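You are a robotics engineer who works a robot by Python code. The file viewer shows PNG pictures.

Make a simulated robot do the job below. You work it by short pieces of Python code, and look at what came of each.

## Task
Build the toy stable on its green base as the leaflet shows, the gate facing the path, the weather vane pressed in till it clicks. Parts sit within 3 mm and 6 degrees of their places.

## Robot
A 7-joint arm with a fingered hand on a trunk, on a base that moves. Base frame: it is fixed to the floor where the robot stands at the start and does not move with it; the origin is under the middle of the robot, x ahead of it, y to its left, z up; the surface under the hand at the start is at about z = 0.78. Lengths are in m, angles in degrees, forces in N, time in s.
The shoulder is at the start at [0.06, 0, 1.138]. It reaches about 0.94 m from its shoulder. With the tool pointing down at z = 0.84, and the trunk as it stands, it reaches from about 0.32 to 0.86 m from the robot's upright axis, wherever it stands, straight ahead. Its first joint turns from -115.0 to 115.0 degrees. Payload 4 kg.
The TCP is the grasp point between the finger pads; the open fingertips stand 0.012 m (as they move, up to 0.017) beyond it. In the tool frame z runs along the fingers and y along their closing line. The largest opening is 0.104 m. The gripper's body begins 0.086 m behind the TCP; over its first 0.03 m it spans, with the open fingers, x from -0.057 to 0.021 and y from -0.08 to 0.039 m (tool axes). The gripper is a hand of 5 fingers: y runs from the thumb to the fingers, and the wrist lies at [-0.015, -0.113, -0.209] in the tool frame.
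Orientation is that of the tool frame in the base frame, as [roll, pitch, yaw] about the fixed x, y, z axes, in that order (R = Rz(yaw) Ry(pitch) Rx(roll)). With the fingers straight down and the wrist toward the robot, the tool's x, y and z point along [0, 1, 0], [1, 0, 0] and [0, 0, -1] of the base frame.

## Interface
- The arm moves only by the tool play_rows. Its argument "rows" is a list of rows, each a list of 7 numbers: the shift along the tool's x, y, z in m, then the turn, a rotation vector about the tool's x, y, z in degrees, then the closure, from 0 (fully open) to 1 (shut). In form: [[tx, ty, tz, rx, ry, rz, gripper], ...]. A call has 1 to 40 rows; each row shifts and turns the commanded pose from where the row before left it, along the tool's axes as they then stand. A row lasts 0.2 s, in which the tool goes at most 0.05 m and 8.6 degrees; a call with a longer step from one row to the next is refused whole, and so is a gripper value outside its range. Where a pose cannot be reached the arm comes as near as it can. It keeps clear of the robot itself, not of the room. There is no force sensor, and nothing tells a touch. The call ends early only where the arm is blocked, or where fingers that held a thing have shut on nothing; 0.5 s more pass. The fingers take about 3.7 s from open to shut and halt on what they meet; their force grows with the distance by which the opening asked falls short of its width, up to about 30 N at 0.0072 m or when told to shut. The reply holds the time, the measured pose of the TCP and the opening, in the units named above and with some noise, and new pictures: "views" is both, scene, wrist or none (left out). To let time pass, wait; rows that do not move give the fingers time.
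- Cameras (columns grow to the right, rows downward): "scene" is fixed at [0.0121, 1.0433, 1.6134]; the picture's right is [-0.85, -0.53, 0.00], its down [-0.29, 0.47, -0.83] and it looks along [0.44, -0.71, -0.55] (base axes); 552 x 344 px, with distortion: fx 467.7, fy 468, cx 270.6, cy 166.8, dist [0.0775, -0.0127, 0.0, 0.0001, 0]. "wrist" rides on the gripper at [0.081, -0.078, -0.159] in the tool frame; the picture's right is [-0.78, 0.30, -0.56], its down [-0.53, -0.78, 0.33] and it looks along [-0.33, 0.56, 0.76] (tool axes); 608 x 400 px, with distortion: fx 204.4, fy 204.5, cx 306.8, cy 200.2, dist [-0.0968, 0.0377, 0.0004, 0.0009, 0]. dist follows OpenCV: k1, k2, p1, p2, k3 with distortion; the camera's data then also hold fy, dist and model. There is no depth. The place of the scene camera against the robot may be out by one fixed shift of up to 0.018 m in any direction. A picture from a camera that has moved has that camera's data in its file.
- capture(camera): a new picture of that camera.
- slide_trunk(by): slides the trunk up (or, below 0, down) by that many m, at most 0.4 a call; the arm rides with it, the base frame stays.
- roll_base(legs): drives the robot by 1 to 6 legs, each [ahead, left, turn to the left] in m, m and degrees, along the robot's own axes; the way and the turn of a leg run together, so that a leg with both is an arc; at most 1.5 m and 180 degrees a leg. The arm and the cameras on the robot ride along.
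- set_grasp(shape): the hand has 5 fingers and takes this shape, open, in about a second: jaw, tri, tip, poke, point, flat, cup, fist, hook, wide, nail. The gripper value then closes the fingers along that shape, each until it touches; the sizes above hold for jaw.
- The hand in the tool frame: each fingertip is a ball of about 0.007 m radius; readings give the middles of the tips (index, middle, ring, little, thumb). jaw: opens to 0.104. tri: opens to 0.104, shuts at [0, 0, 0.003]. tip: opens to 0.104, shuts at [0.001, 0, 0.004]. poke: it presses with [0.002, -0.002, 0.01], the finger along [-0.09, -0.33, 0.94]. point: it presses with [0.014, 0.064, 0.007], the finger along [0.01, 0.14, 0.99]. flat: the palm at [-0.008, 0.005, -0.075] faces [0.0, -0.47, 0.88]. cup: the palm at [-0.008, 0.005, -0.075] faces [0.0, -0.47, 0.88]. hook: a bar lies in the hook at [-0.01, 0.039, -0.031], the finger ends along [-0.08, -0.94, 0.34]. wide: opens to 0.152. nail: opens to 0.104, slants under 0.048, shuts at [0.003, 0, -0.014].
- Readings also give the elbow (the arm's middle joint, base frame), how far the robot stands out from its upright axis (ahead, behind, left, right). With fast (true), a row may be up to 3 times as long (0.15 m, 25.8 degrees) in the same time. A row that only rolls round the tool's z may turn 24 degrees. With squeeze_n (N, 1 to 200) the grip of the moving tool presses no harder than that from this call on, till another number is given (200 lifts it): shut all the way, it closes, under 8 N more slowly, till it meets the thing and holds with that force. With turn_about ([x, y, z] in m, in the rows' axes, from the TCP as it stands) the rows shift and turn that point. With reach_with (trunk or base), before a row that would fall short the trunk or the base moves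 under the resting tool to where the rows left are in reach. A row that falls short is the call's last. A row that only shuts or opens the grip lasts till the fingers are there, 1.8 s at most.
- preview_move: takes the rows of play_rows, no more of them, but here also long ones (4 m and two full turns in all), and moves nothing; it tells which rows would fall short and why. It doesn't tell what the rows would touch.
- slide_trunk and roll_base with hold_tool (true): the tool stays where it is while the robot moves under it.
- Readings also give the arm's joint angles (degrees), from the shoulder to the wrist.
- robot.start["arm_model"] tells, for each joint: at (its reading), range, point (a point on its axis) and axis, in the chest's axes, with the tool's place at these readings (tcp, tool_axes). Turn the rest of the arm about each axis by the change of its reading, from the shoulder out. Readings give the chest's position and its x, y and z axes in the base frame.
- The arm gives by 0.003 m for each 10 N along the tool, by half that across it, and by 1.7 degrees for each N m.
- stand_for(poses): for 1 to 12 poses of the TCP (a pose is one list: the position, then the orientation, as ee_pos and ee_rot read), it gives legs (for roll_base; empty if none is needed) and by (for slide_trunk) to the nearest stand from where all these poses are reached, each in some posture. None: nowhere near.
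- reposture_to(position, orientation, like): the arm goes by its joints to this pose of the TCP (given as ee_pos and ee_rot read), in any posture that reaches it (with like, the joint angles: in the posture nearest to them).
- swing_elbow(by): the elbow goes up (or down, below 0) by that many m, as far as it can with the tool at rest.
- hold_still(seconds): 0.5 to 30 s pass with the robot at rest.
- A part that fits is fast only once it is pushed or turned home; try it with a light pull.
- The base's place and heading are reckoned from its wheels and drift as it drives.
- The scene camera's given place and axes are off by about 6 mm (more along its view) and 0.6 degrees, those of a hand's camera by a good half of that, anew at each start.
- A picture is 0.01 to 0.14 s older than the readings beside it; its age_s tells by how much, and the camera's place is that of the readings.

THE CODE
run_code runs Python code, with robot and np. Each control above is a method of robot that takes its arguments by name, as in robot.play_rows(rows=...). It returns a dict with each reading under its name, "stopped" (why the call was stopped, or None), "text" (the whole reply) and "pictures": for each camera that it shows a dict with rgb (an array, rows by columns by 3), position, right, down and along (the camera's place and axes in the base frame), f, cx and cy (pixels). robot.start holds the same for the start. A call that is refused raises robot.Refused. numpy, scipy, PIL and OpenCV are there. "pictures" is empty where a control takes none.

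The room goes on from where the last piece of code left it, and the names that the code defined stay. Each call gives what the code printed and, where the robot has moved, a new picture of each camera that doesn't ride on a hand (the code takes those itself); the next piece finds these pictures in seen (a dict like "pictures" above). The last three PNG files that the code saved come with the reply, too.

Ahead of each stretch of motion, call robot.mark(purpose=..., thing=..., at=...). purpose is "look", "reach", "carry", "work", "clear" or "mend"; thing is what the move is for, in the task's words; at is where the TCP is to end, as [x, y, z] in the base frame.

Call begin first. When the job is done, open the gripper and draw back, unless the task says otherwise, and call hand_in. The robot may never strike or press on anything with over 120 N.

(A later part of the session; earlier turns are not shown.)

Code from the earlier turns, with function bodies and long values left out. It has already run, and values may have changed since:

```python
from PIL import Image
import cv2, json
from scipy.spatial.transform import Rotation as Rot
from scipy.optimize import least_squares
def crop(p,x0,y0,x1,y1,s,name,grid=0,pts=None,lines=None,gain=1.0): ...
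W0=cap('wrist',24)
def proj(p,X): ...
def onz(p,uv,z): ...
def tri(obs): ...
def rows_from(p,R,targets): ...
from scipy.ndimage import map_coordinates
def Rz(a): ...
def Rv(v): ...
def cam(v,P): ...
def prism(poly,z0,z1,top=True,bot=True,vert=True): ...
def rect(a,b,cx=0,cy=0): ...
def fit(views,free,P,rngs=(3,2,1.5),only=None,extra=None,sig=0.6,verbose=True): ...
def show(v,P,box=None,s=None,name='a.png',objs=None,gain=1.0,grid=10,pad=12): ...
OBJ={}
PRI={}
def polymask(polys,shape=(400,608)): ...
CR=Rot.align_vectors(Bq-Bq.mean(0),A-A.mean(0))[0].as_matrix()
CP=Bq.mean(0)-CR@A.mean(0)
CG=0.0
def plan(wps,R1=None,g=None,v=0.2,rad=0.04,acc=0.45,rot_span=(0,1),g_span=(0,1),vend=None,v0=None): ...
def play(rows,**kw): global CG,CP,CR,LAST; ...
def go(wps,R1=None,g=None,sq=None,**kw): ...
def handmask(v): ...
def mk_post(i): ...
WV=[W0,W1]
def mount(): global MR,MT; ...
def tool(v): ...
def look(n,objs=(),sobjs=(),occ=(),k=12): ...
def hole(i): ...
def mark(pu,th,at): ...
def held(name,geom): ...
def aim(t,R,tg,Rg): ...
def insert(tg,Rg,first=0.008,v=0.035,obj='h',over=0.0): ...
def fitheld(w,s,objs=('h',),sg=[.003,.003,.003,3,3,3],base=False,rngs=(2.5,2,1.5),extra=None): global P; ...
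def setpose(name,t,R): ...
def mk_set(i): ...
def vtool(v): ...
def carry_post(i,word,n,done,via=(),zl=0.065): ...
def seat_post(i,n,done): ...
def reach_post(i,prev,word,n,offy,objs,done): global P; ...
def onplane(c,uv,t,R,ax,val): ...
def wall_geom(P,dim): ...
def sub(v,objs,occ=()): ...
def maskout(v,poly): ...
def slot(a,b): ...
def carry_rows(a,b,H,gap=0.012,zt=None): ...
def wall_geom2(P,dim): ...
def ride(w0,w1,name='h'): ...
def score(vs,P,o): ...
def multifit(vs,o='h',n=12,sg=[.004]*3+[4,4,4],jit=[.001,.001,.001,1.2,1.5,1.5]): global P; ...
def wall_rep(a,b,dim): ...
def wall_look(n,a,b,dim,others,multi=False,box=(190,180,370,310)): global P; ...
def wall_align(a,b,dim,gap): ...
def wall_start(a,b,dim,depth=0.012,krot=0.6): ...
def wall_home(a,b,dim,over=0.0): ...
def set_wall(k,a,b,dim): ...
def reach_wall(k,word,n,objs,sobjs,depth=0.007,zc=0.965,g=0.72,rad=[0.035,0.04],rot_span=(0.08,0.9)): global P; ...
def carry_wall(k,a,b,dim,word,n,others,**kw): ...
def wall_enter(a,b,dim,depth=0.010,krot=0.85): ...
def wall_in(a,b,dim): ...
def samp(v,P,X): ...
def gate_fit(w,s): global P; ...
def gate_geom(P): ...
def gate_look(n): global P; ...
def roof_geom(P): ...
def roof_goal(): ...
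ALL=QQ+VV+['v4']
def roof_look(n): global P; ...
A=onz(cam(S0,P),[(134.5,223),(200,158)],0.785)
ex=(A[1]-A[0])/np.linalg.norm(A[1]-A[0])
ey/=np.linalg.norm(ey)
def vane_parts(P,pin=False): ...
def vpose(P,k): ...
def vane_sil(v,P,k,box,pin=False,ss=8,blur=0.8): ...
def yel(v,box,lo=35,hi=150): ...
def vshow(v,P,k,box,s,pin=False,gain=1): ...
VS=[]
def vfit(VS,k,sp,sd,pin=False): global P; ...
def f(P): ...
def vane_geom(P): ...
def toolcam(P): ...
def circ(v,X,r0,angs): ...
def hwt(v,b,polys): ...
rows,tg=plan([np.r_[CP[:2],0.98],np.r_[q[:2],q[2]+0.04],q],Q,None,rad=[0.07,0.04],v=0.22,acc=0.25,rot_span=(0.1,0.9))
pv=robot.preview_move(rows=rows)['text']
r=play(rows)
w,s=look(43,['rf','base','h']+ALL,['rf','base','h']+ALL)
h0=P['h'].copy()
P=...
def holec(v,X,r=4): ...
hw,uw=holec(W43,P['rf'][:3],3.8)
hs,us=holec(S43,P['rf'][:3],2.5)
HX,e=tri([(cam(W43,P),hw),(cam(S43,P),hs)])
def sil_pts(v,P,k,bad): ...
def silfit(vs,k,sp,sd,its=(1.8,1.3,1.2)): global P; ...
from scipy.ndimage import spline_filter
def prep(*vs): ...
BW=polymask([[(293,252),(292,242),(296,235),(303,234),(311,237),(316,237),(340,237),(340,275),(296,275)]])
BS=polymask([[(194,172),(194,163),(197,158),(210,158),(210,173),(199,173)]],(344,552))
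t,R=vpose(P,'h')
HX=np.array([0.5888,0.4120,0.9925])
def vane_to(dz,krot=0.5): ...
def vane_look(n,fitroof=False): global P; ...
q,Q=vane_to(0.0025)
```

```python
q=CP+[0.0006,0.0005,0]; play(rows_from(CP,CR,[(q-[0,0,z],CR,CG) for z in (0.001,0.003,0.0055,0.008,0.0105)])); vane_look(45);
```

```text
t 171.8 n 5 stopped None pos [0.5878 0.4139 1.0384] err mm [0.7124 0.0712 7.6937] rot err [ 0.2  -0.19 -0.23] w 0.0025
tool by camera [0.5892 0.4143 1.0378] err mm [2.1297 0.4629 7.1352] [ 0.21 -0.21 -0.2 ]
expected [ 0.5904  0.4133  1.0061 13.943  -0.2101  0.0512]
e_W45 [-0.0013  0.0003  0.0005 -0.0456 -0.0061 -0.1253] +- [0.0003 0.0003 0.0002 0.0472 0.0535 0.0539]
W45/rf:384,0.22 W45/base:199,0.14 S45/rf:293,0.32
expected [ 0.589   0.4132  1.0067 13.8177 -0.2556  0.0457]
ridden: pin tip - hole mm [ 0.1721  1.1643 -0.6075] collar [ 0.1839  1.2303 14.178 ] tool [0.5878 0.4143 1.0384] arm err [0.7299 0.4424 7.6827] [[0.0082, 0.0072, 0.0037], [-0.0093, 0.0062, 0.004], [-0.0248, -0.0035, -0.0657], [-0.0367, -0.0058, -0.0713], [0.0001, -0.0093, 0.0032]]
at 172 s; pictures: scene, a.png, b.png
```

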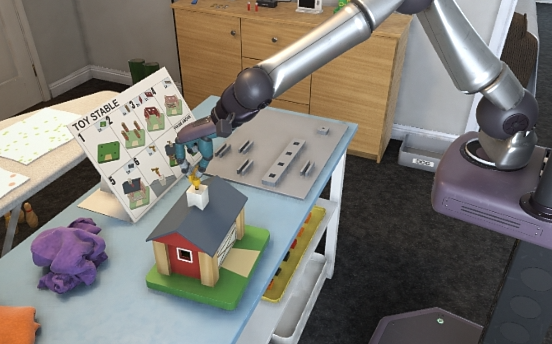

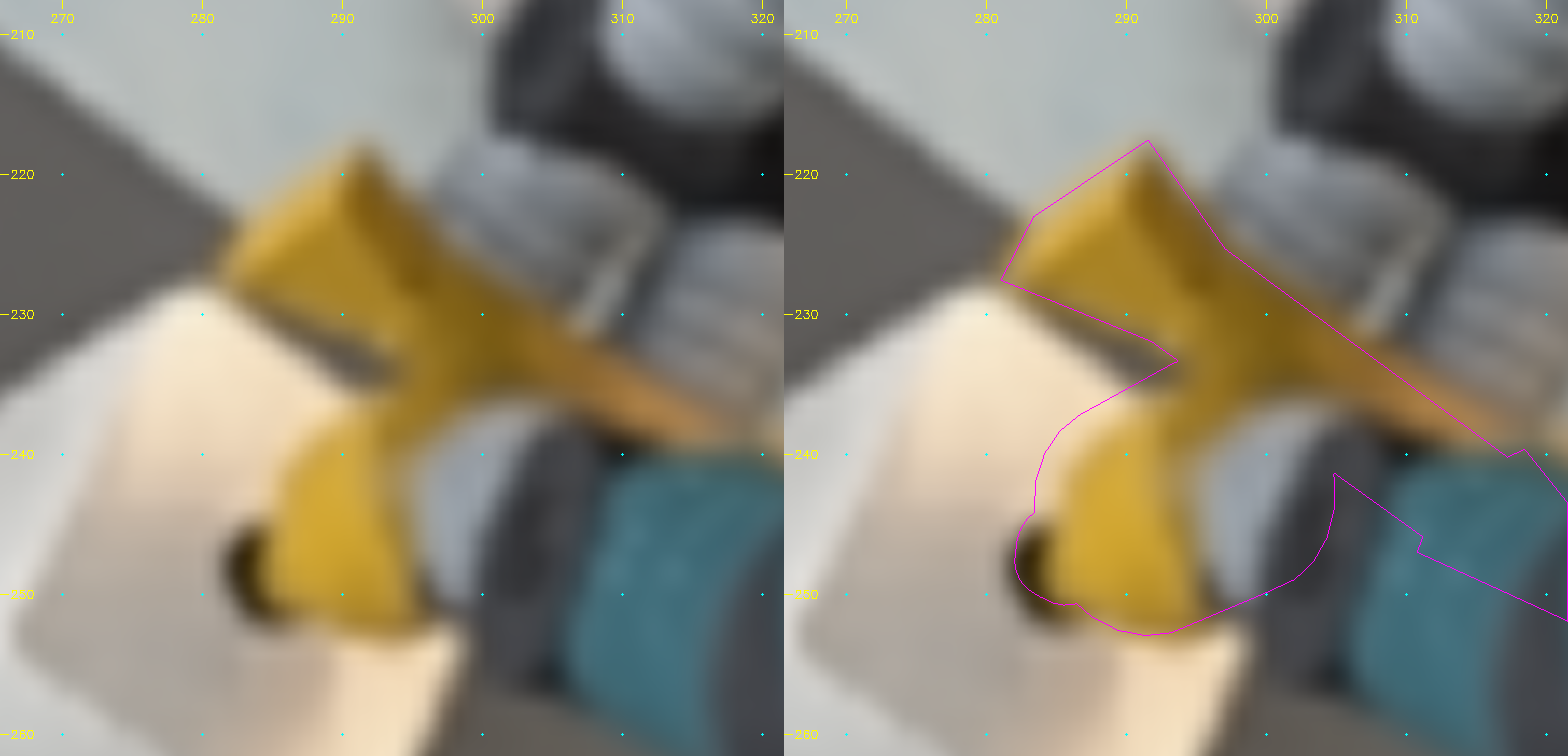

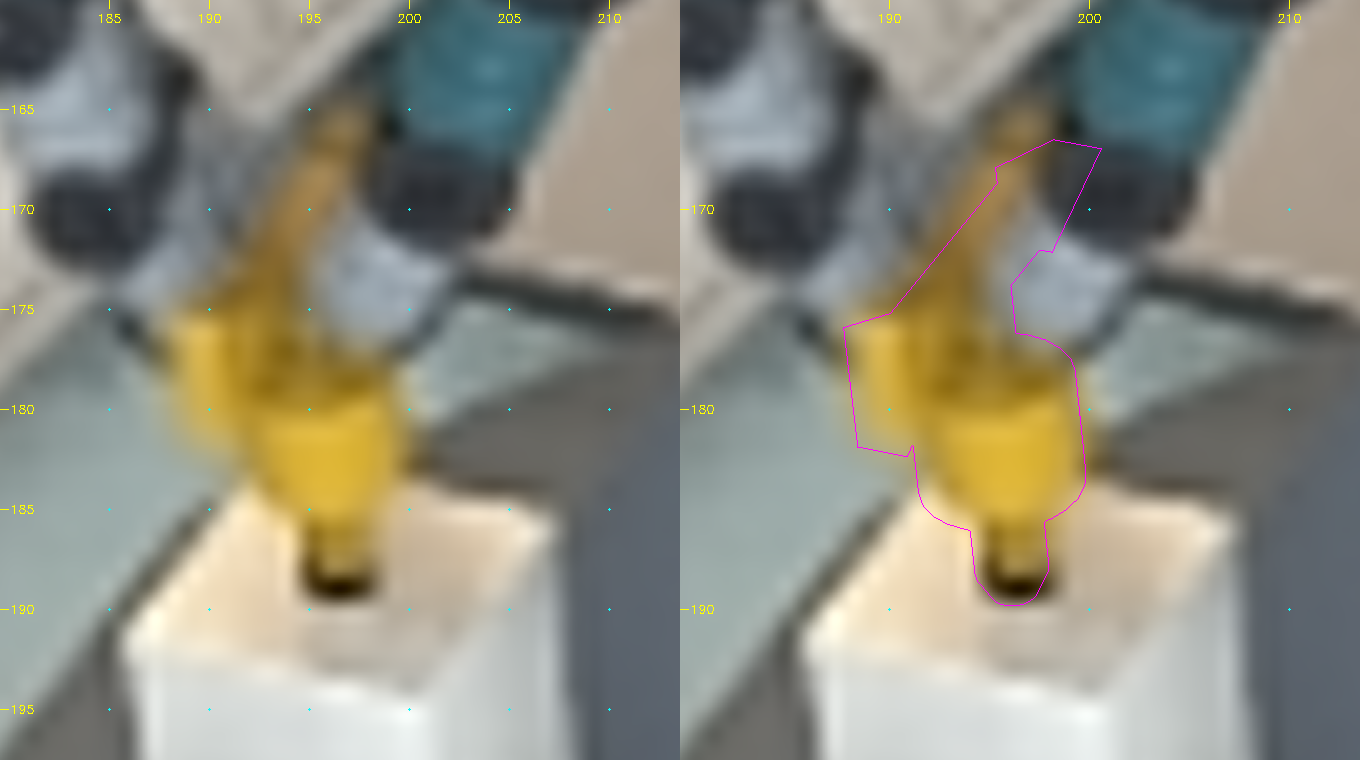

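```python
def bs_for(v,w):
    p,R=vtool(w); u=proj(cam(v,P),p)[0]-proj(cam(S43,P),vtool(W43)[0])[0]
    return polymask([[(round(x+u[0]),round(y+u[1])) for x,y in [(194,172),(194,163),(197,158),(210,158),(210,173),(199,173)]]],(344,552))
h45=P['h'].copy(); t,R=vpose(P,'h'); piv=t+R@[0,0,0.0287]; D=Rv(Rz(13.5)@[-3.5,0,0]); setpose('h',piv+D@(t-piv)+[0,0,0.0007],D@R)
silfit([(W45,BW),(S45,bs_for(S45,W45))],'h',[.001,.001,.001,4,4,4],[0]*12)
t,R=vpose(P,'h'); print('pin tip - hole mm',1000*(t+R@[0,0,-P['vd'][11]]-HX))
b=(272,232,304,260);bs=(186,174,206,194)
Image.fromarray(np.vstack([np.hstack([crop(v,*b,16,None,5) for v in (W43,W44,W45)]),np.hstack([crop(W42,*b,16,None,5),crop(W34,300,220,332,248,16,None,5,gain=1.6),vshow(W45,P,'h',b,16,True)])])).save('a.png')
Image.fromarray(np.hstack([crop(v,*bs,20,None,5) for v in (S43,S44,S45)]+[vshow(S45,P,'h',bs,20,True)])).save('b.png')
```

```text
[ 0.5898  0.4109  1.0071 16.862  -3.0781  1.4824] [0.009  0.0137 0.0032 0.0287 0.0029 0.0246 0.0029 0.0077 0.0049 0.0135 0.004  0.0148] [72, 36] 11.6 +- [0.0004 0.0002 0.0006 0.8498 0.4315 0.6518]
pin tip - hole mm [ 0.5739 -1.8745 -0.1878]
at 172 s; pictures: a.png, b.png
```

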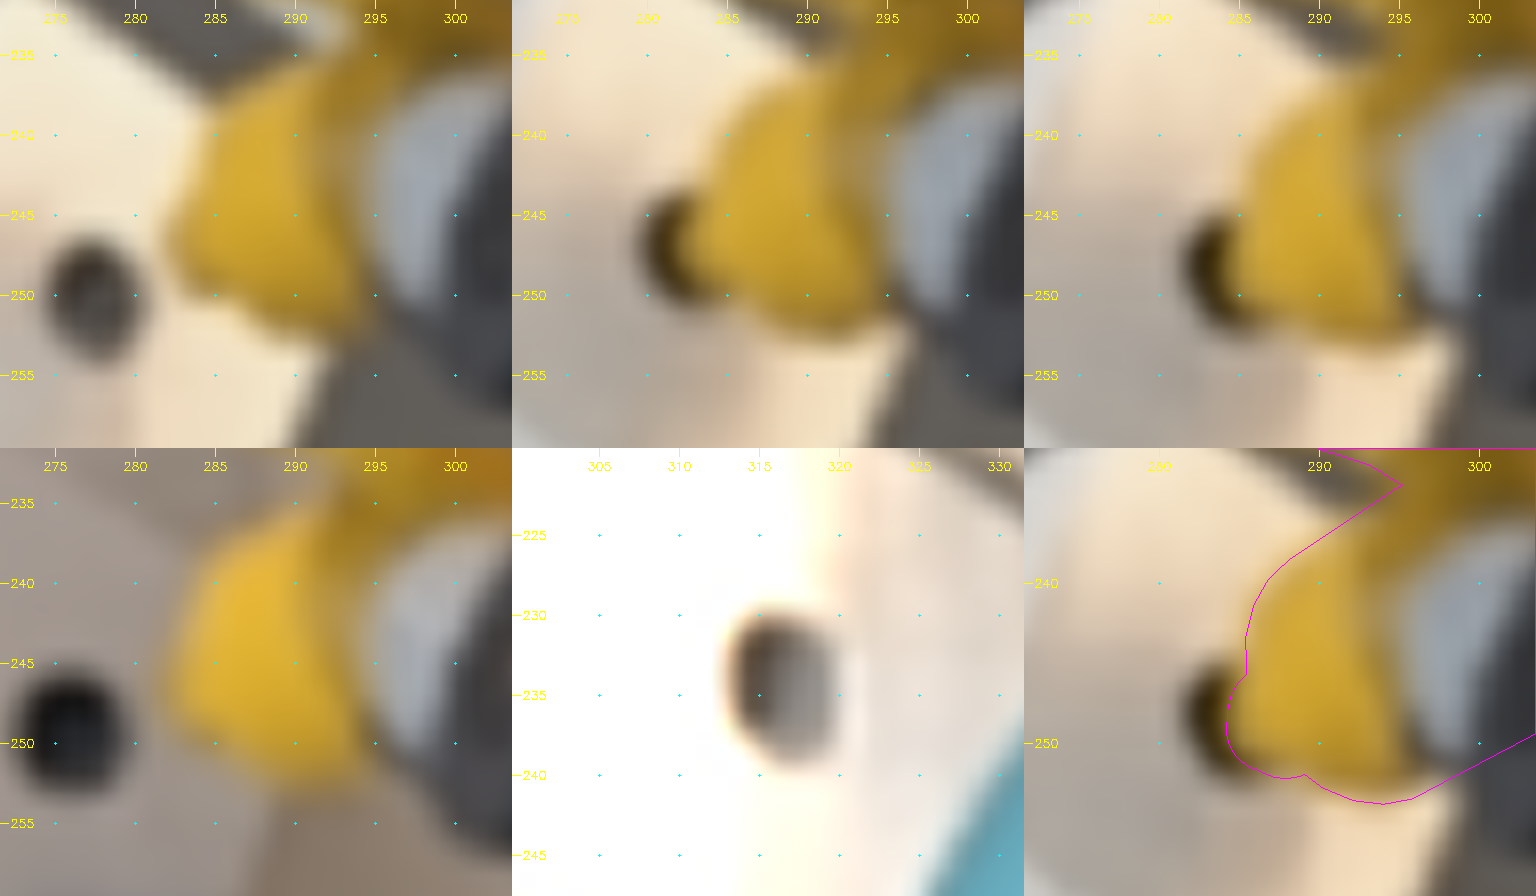

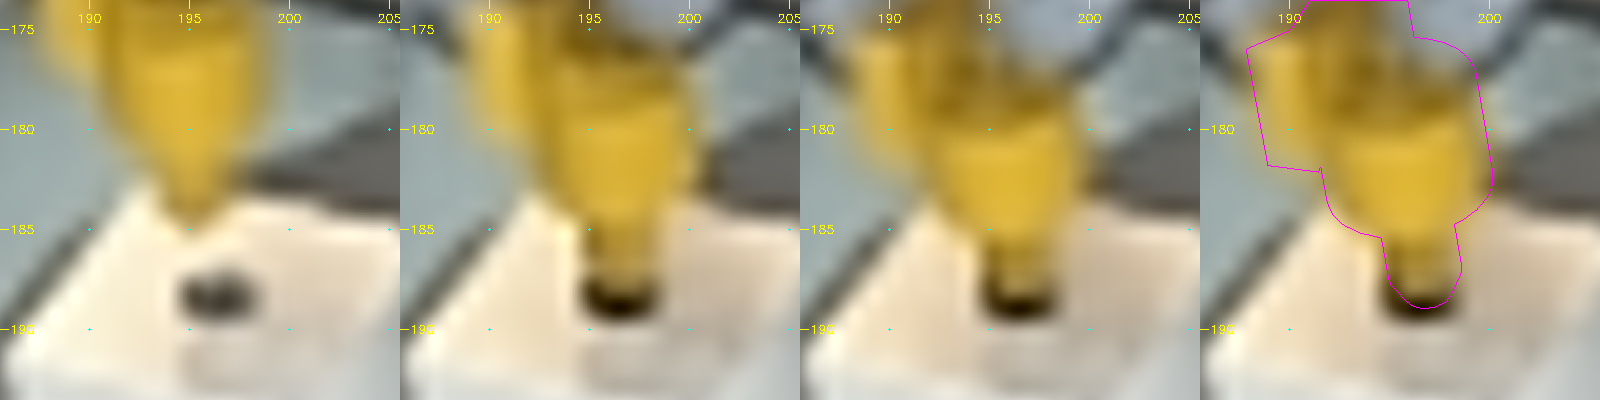

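```python
H45=P['h'].copy()
mark('mend','weather vane',CP+[0,0,0.0095])
play(rows_from(CP,CR,[(CP+[0,0,z],CR,CG) for z in (0.003,0.0065,0.0095)])); vane_look(46)
b=(272,232,304,260);bs=(184,160,208,194)
Image.fromarray(np.vstack([np.hstack([crop(v,*b,15,None,5) for v in (W44,W45,W46)]),np.hstack([crop(v,*bs,20,None,5) for v in (S44,S45,S46)])])).save('c.png')
```

```text
t 172.9 n 3 stopped None pos [0.5871 0.4123 1.0404] err mm [ 0.0124 -1.5288  0.1937] rot err [-0.02  0.16 -0.23] w 0.0029
tool by camera [0.5879 0.4124 1.0399] err mm [ 0.7881 -1.4334 -0.2936] [-0.14  0.21 -0.32]
expected [ 0.5896  0.4089  1.0086 16.8676 -3.3886  1.9116]
e_W46 [-0.0005  0.0006  0.0004  0.0201 -0.1185 -0.0573] +- [0.0003 0.0003 0.0002 0.0478 0.0524 0.0547]
W46/rf:388,0.20 W46/base:197,0.14 S46/rf:297,0.34
expected [ 0.5894  0.4095  1.0092 16.8072 -3.3666  1.7966]
ridden: pin tip - hole mm [ 0.1538 -3.4137  1.9617] collar [ 0.617  -2.5456 16.7146] tool [0.5876 0.413  1.0405] arm err [ 0.5463 -0.8706  0.3193] [[0.0082, 0.0072, 0.0037], [-0.0095, 0.0078, 0.0045], [-0.0248, -0.0035, -0.0657], [-0.0367, -0.0058, -0.0713], [0.0001, -0.0093, 0.0032]]
at 173 s; pictures: scene, a.png, b.png, c.png
```

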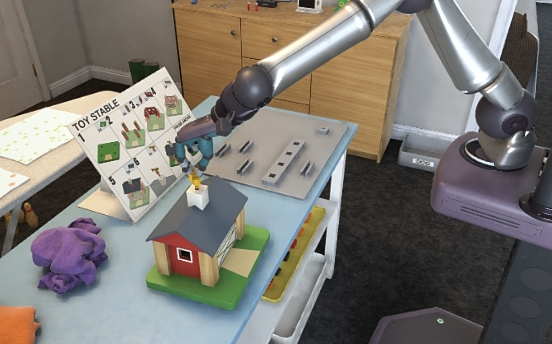

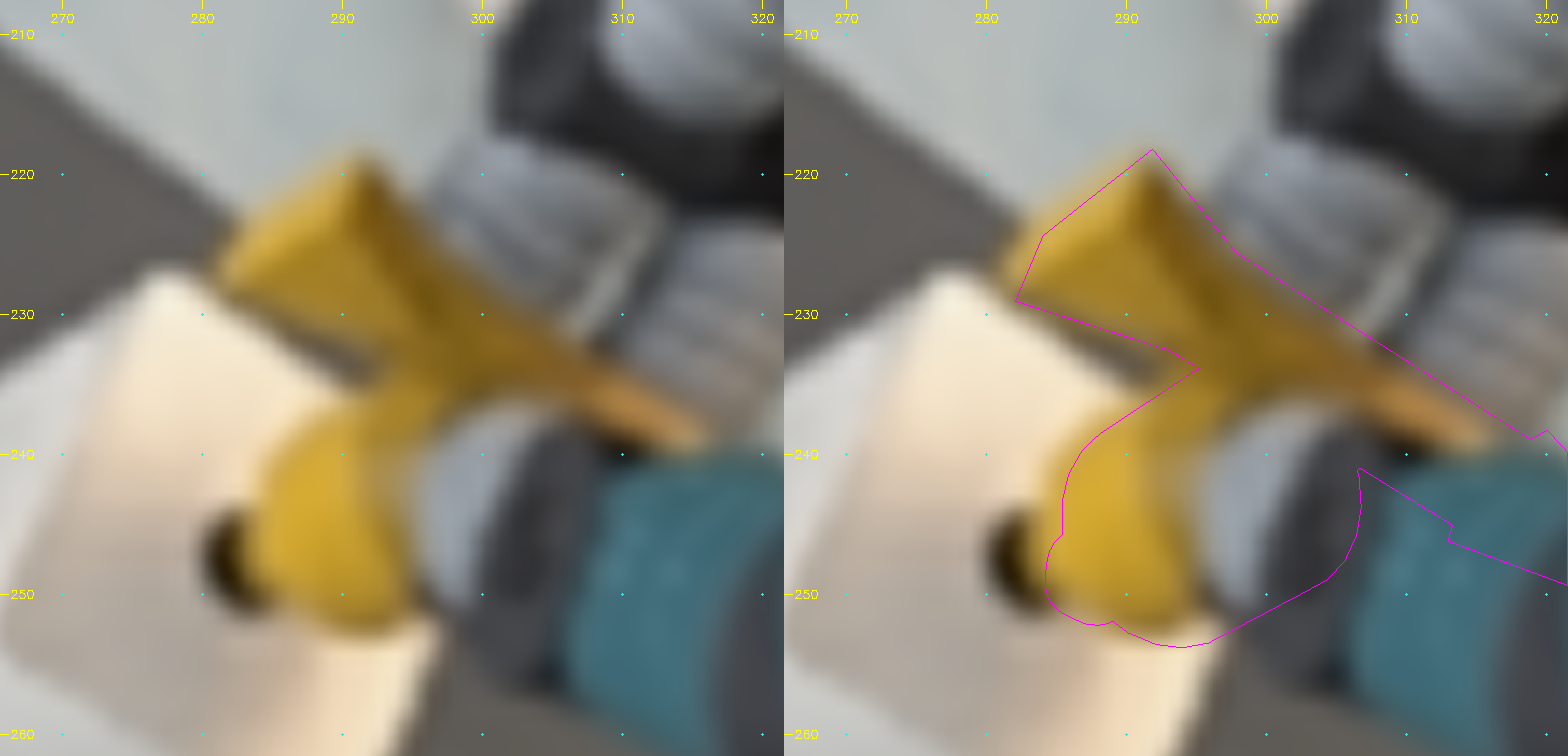

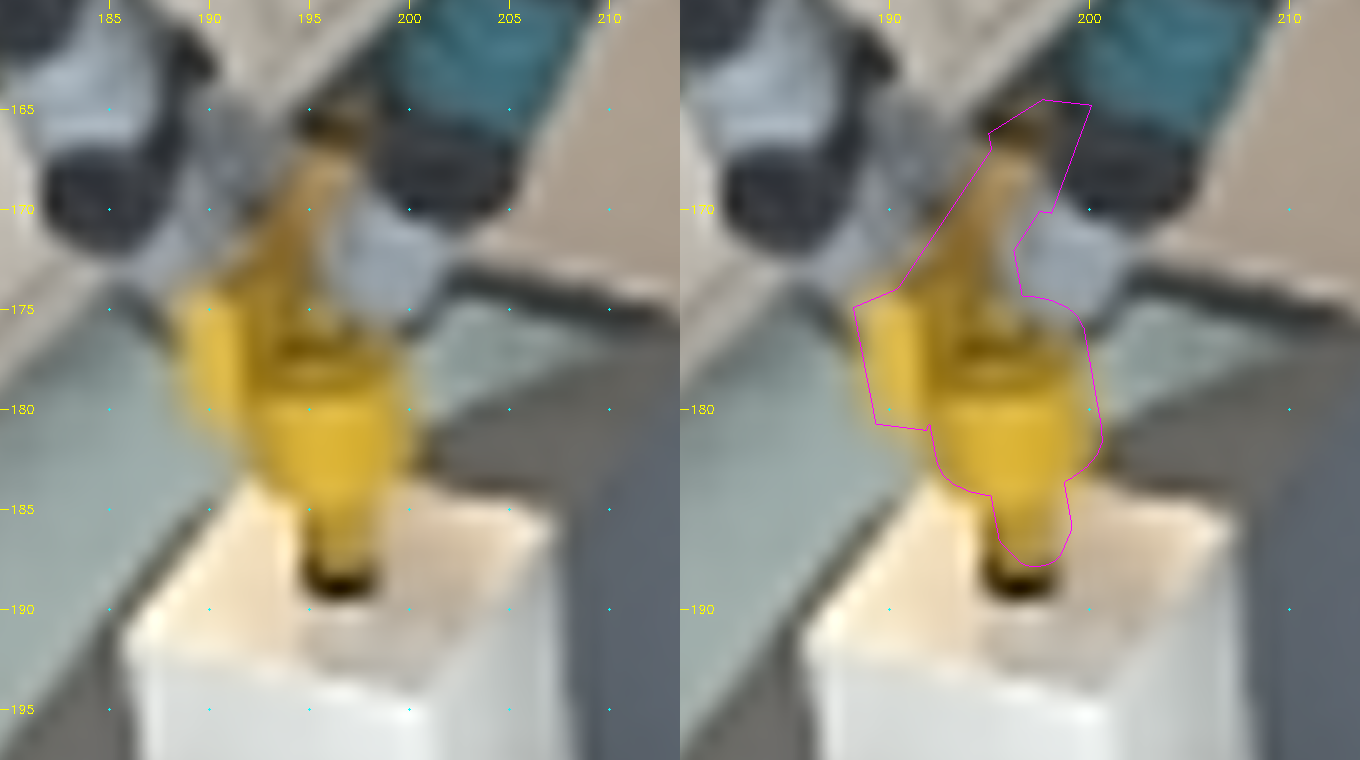

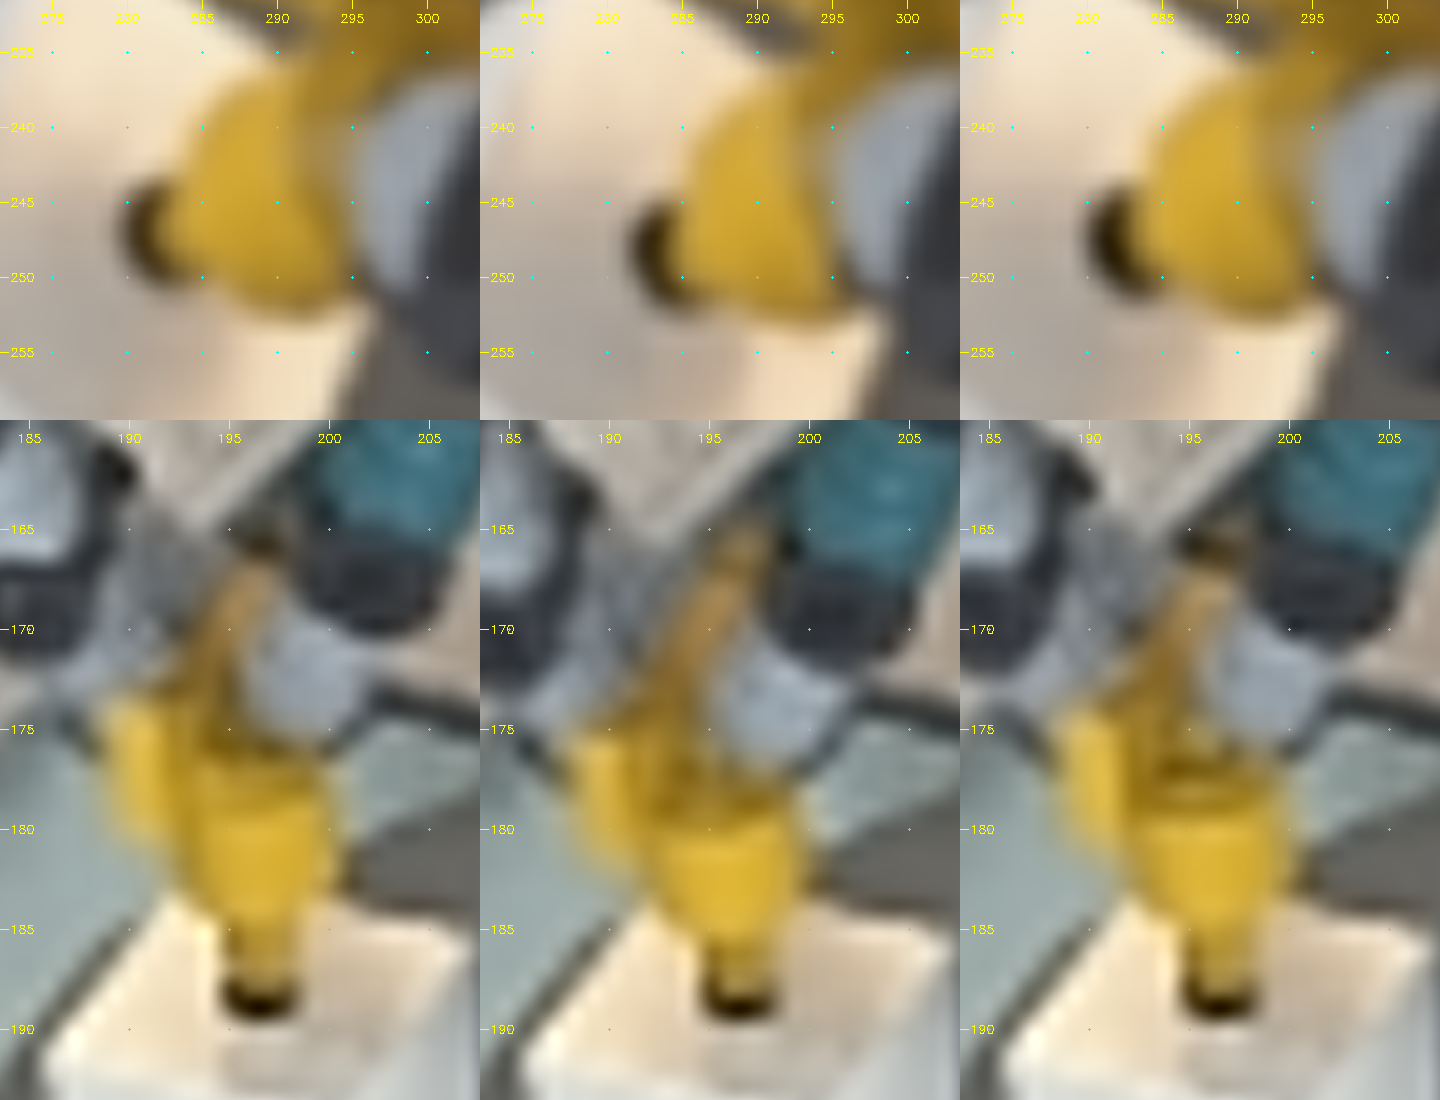

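```python
P['h']=np.array([0.5894,0.4101,1.0072,15,-1.2,0.8])
silfit([(W46,BW),(S46,bs_for(S46,W46))],'h',[.001,.001,.0003,4,4,4],[0]*12)
t,R=vpose(P,'h'); print('pin tip - hole mm',1000*(t+R@[0,0,-P['vd'][11]]-HX))
q,Q=vane_to(0.001,krot=0.7); print(q-CP,Rot.from_matrix(Q@CR.T).as_rotvec(degrees=True))
Image.fromarray(np.hstack([vshow(W46,P,'h',(268,212,322,262),16,True),vshow(S46,P,'h',(178,155,218,205),16,True)])).save('a.png')
```

```text
[ 0.5895  0.4105  1.0072 18.2786 -0.4739  2.8522] [0.009  0.0137 0.0032 0.0287 0.0029 0.0246 0.0029 0.0077 0.0049 0.0135 0.004  0.0148] [74, 34] 13.4 +- [0.0003 0.0002 0.0003 0.8846 0.4456 0.6598]
pin tip - hole mm [-0.0546 -1.5969 -0.0716]
[-0.0014  0.0015  0.001 ] [ 0.2457 -2.0096 -3.4493]
at 173 s; pictures: a.png
```

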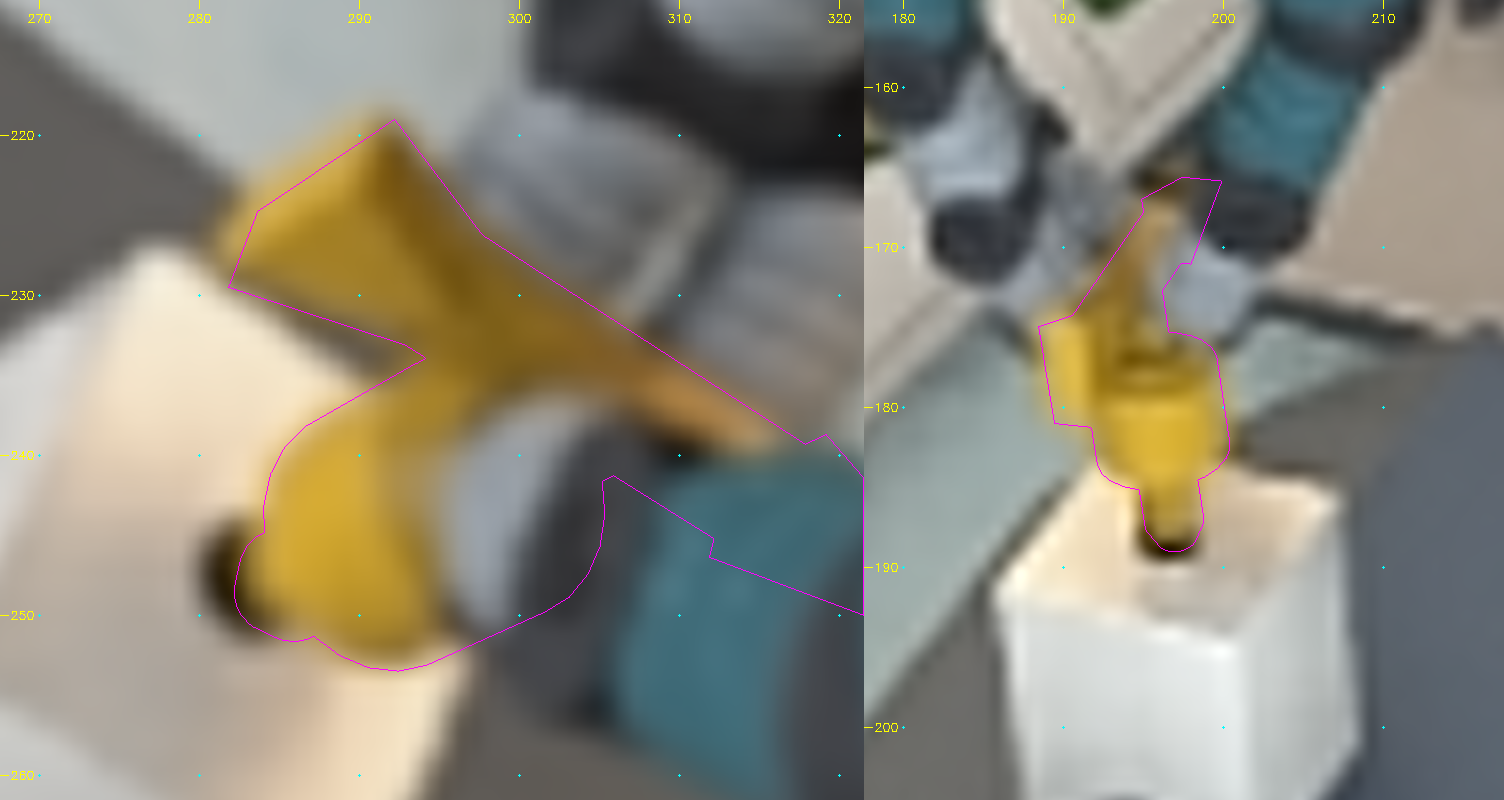

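```python
play(rows_from(CP,CR,[(CP+d,CR,CG) for d in ([0,0.0004,0.001],[-0.0003,0.002,0.0014])]))
P['h']=np.array([0.5879,0.4113,1.0099,13.825,-0.705,0.3922]); ride(W44,W46); vane_look(47)
b=(272,232,304,260);bs=(184,160,208,194)
Image.fromarray(np.vstack([np.hstack([crop(v,*b,15,None,5) for v in (W44,W46,W47)]),np.hstack([crop(v,*bs,20,None,5) for v in (S44,S46,S47)])])).save('c.png')
for v in (W44,W45,W46,W47): print(proj(cam(v,P),HX))
```

```text
t 173.7 n 2 stopped None pos [0.5877 0.4157 1.0423] err mm [ 0.9124 -0.1288  0.6937] rot err [-0.02  0.16 -0.33] w 0.0027
expected [ 0.5886  0.4118  1.0088 13.7588 -0.5455  0.3572]
tool by camera [0.5877 0.4156 1.0425] err mm [ 0.8718 -0.2228  0.8566] [-0.11  0.22 -0.31]
expected [ 0.5886  0.4144  1.0108 13.8283 -0.5337  0.4851]
e_W47 [-0.0007 -0.0007 -0.0006 -0.0066 -0.0682 -0.1053] +- [0.0003 0.0003 0.0002 0.0465 0.0539 0.0524]
W47/rf:368,0.19 W47/base:197,0.13 S47/rf:298,0.34
expected [ 0.5879  0.4135  1.0103 13.7227 -0.5395  0.4178]
ridden: pin tip - hole mm [-0.9624  1.3405  3.0558] collar [-0.8546  1.4797 17.8405] tool [0.587  0.4147 1.042 ] arm err [ 0.2233 -1.1596  0.4322] [[0.0082, 0.0072, 0.0037], [-0.0097, 0.0064, 0.0036], [-0.0248, -0.0035, -0.0657], [-0.0367, -0.0058, -0.0713], [0.0001, -0.0093, 0.0032]]
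[[282.7553 247.1798]]
[[284.804  248.5291]]
[[283.1651 247.7234]]
[[283.8485 248.7002]]
at 174 s; pictures: scene, a.png, b.png, c.png
```

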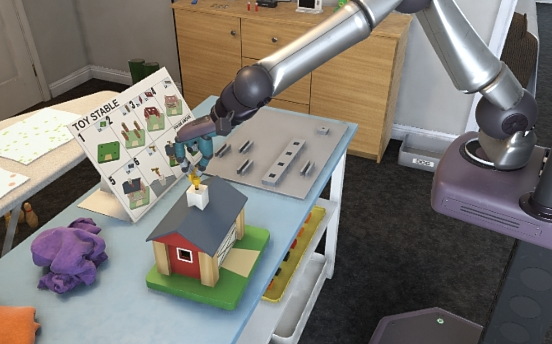

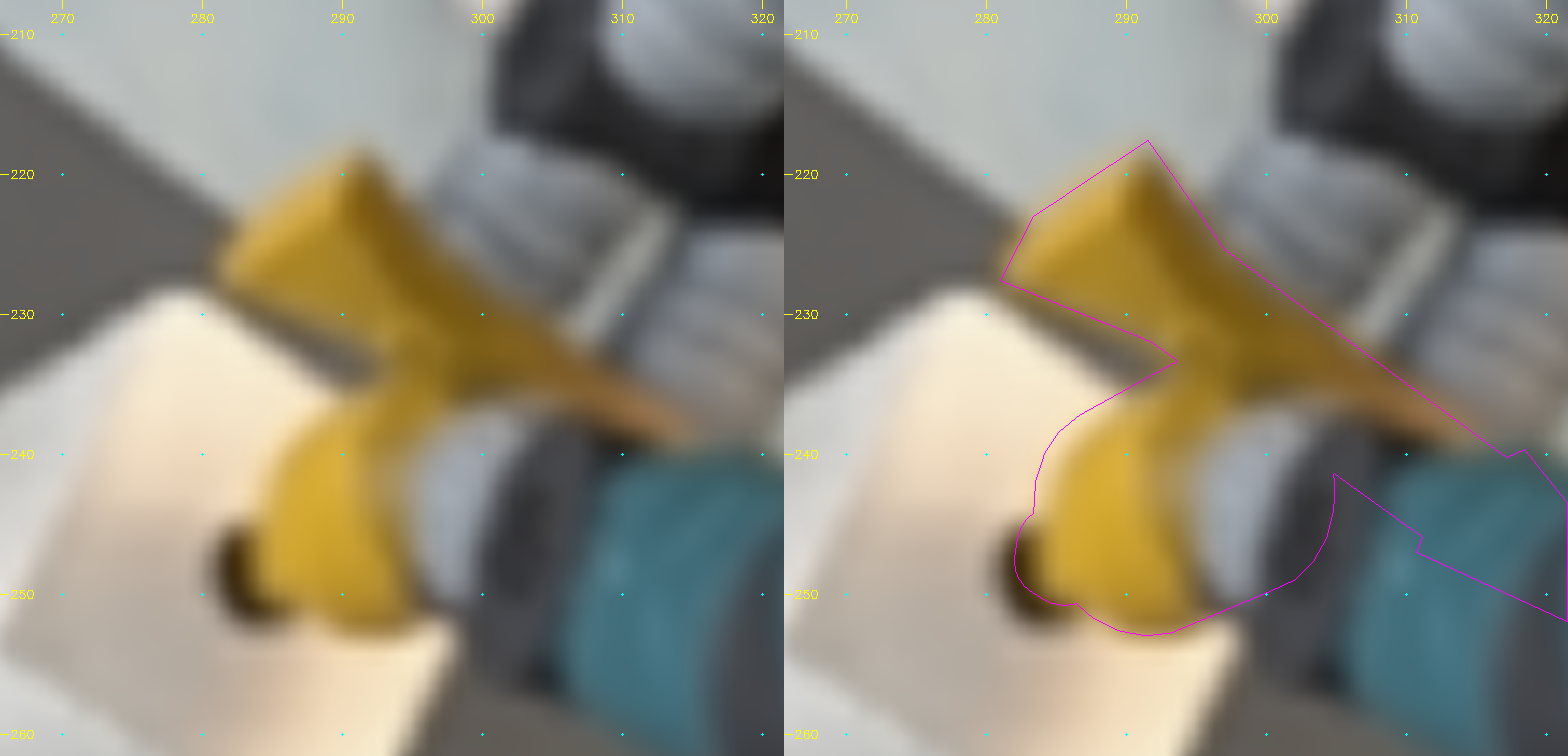

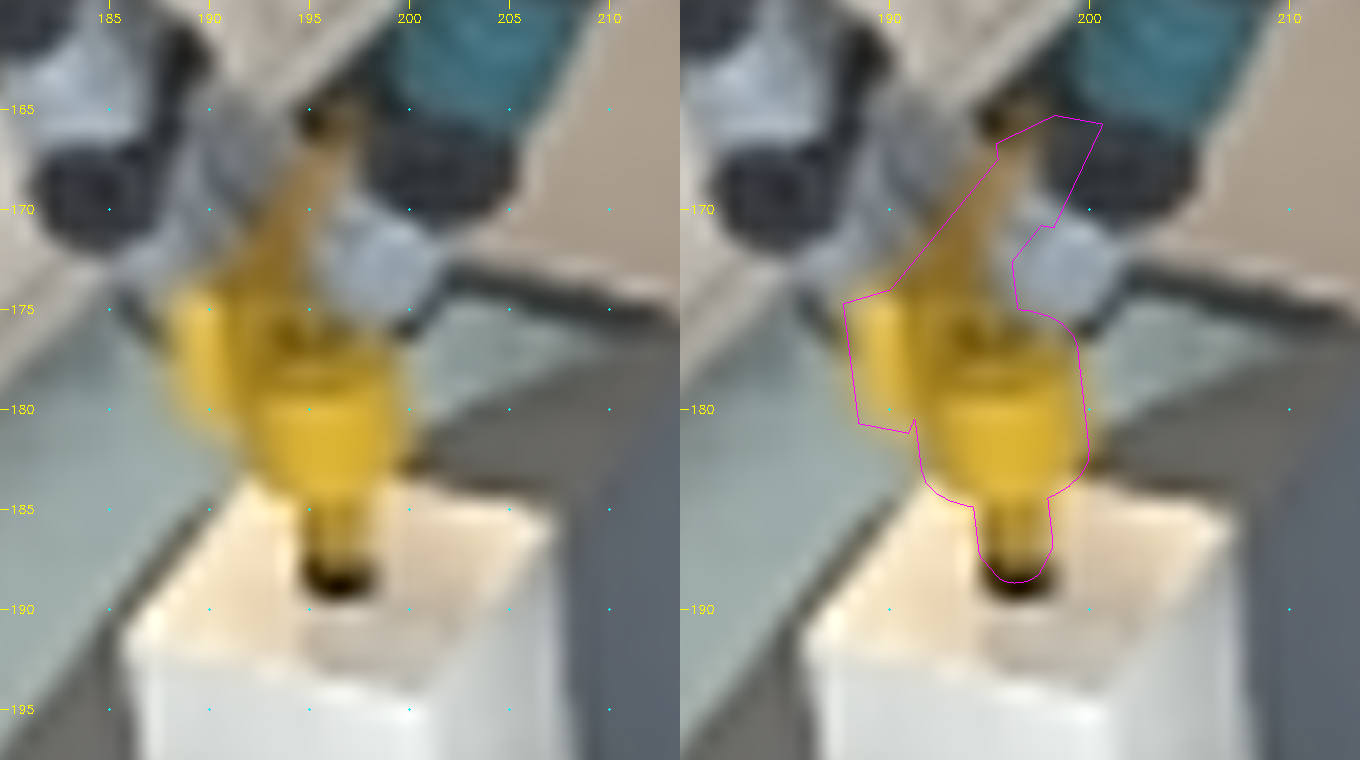

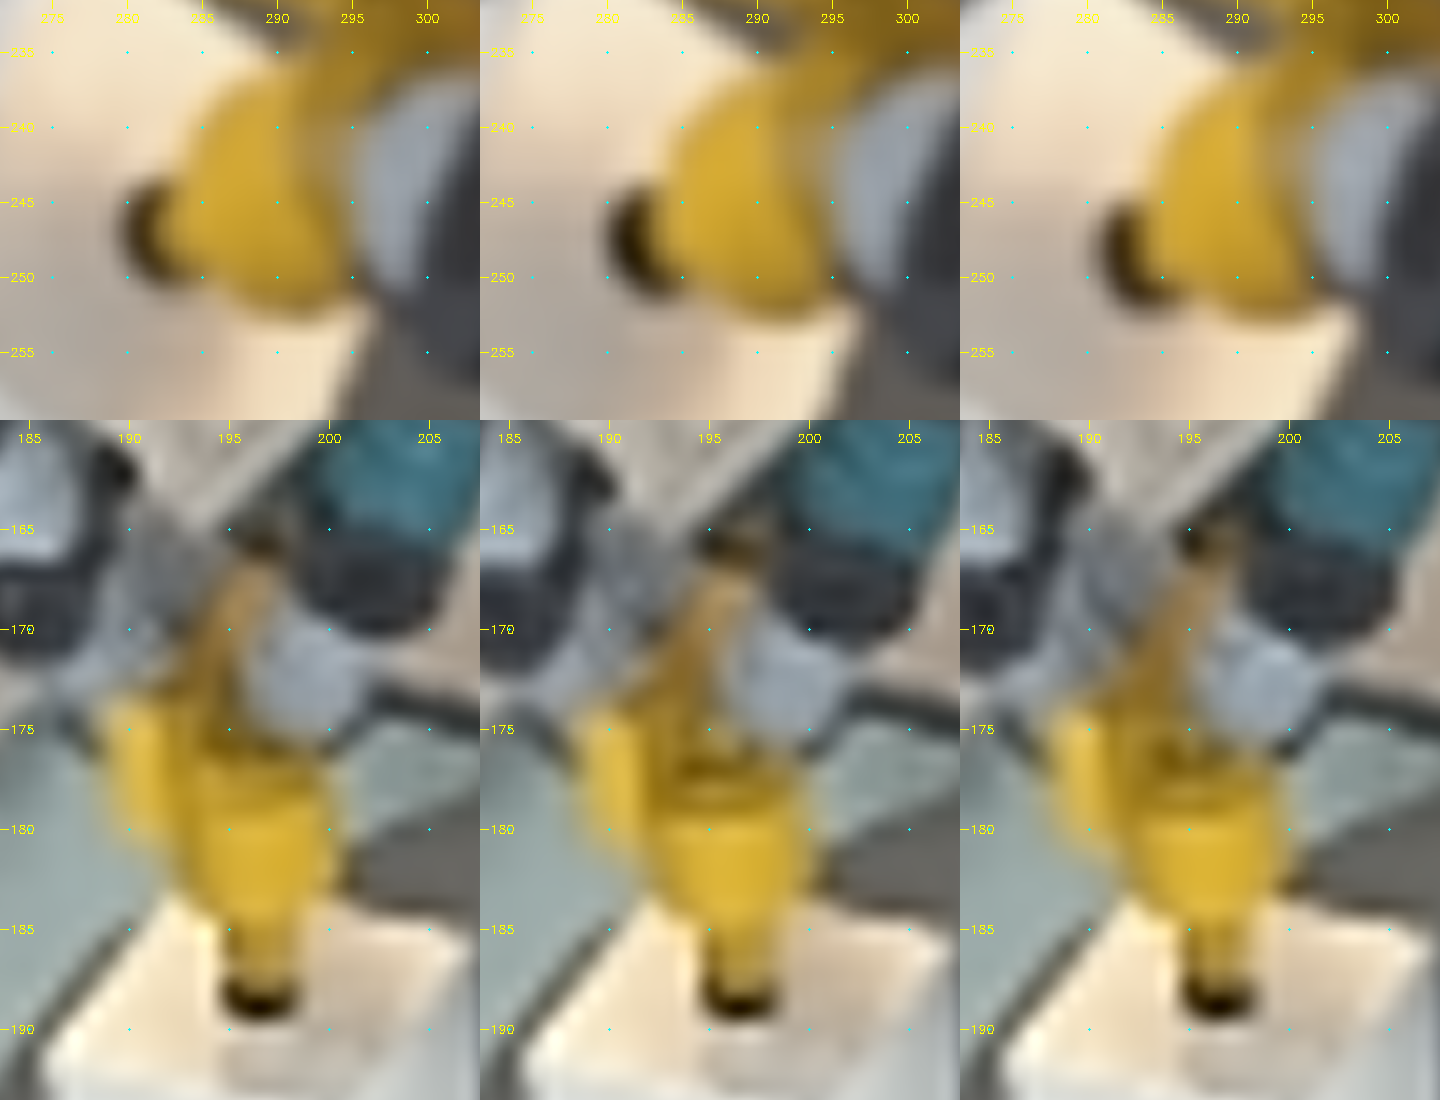

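```python
def f(P):
    x,y,z,a=P['stand']; return np.array([x,y,z]),Rz(8.5),prism(rect(a,a),-0.0175,0,vert=False),[((-a,-a,-0.0175),(a,a,0))]
OBJ['stand']=f; P['stand']=np.array([0.6178,-0.2927,0.8065,0.018])
P=fit([sub(v,['stand'],['vane']) for v in (W0,W5,W8,W11,W39,W40,S36)]+[sub(W42,['stand']),sub(S43,['stand'])],dict(stand=[.002,.002,.001,.002]),P,rngs=(2,1.5,1.5))
prep(W39,W40,W11,W8,W5,W0,S36,W42)
Z=np.zeros((400,608),bool)
B39=polymask([[(288,262),(288.5,249),(294,245),(301,246),(307,250),(325,251),(325,265)]]);B40=polymask([[(289,262),(289.5,249),(294,244),(301,243),(309,247),(320,247),(324,238),(335,240),(335,265)]])
P['vd'][:]=[0.009,0.015,0.003,0.030,0.003,0.025,0.003,0.008,0.006,0.012,0.004,0.0135]; P['vane'][:3]=[0.6177,-0.2923,0.8065]
silfit([(W39,B39),(W40,B40),(W11,Z),(W8,Z),(W5,Z),(W0,Z),(S36,Z)],'vane',[.001,.001,.0003,1,0,0],[.0004,.001,0,.001,0.0005,.0005,.0003,.001,.001,.001,0,0])
ims=[vshow(v,P,'vane',b,560//(b[2]-b[0])) for v,b in [(W39,(264,210,320,266)),(W40,(272,210,328,266))]+[VS[i][:2] for i in (0,1,4,5)]];Image.fromarray(np.vstack([np.hstack(ims[:3]),np.hstack(ims[3:])])).save('a.png')
def lum(v):
    u=dict(v); y=v['rgb']@[0.299,0.587,0.114]; u['rgb']=np.repeat(((y-60)*1.5)[...,None],3,2); return u
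Image.fromarray(np.vstack([np.hstack([crop(lum(v),186,172,206,192,20,None,5) for v in (S43,S44,S45,S47)]),np.hstack([crop(lum(v),276,236,296,256,20,None,5) for v in (W43,W44,W45,W47)])])).save('b.png')
uu,vv=np.meshgrid(np.linspace(0.175,0.215,600),np.linspace(0.143,0.103,600)); ims=[]
for v in (W24,W20,W14):
    U=proj(cam(v,P),A[0]+uu.reshape(-1,1)*ex+vv.reshape(-1,1)*ey).reshape(600,600,2).astype(np.float32); ims.append(np.clip(cv2.remap(v['rgb'],U[...,0],U[...,1],cv2.INTER_CUBIC),0,255).astype(np.uint8))
Image.fromarray(np.hstack(ims)).save('c.png')
```

```text
stand [ 0.6175 -0.2928  0.8069  0.018 ] +- [0.0002 0.0002 0.0003 0.0001]
W0/stand:37,0.46 W5/stand:56,0.73 W8/stand:63,0.57 W11/stand:61,0.51 W39/stand:73,0.55 W40/stand:50,0.67 S36/stand:18,0.28 W42/stand:84,0.29 S43/stand:20,0.31
[ 0.6176 -0.2924  0.8067  8.8225  0.      0.    ] [0.0086 0.0148 0.003  0.0301 0.003  0.0254 0.0028 0.008  0.0059 0.012  0.004  0.0135] [93, 87, 85, 75, 69, 58, 22] 42.8 +- [0.0001 0.0002 0.0003 0.2986 0.0001 0.0004 0.0003 0.0003 0.0002 0.0001 0.0004 0.0006 0.0007]
at 174 s; pictures: a.png, b.png, c.png
```

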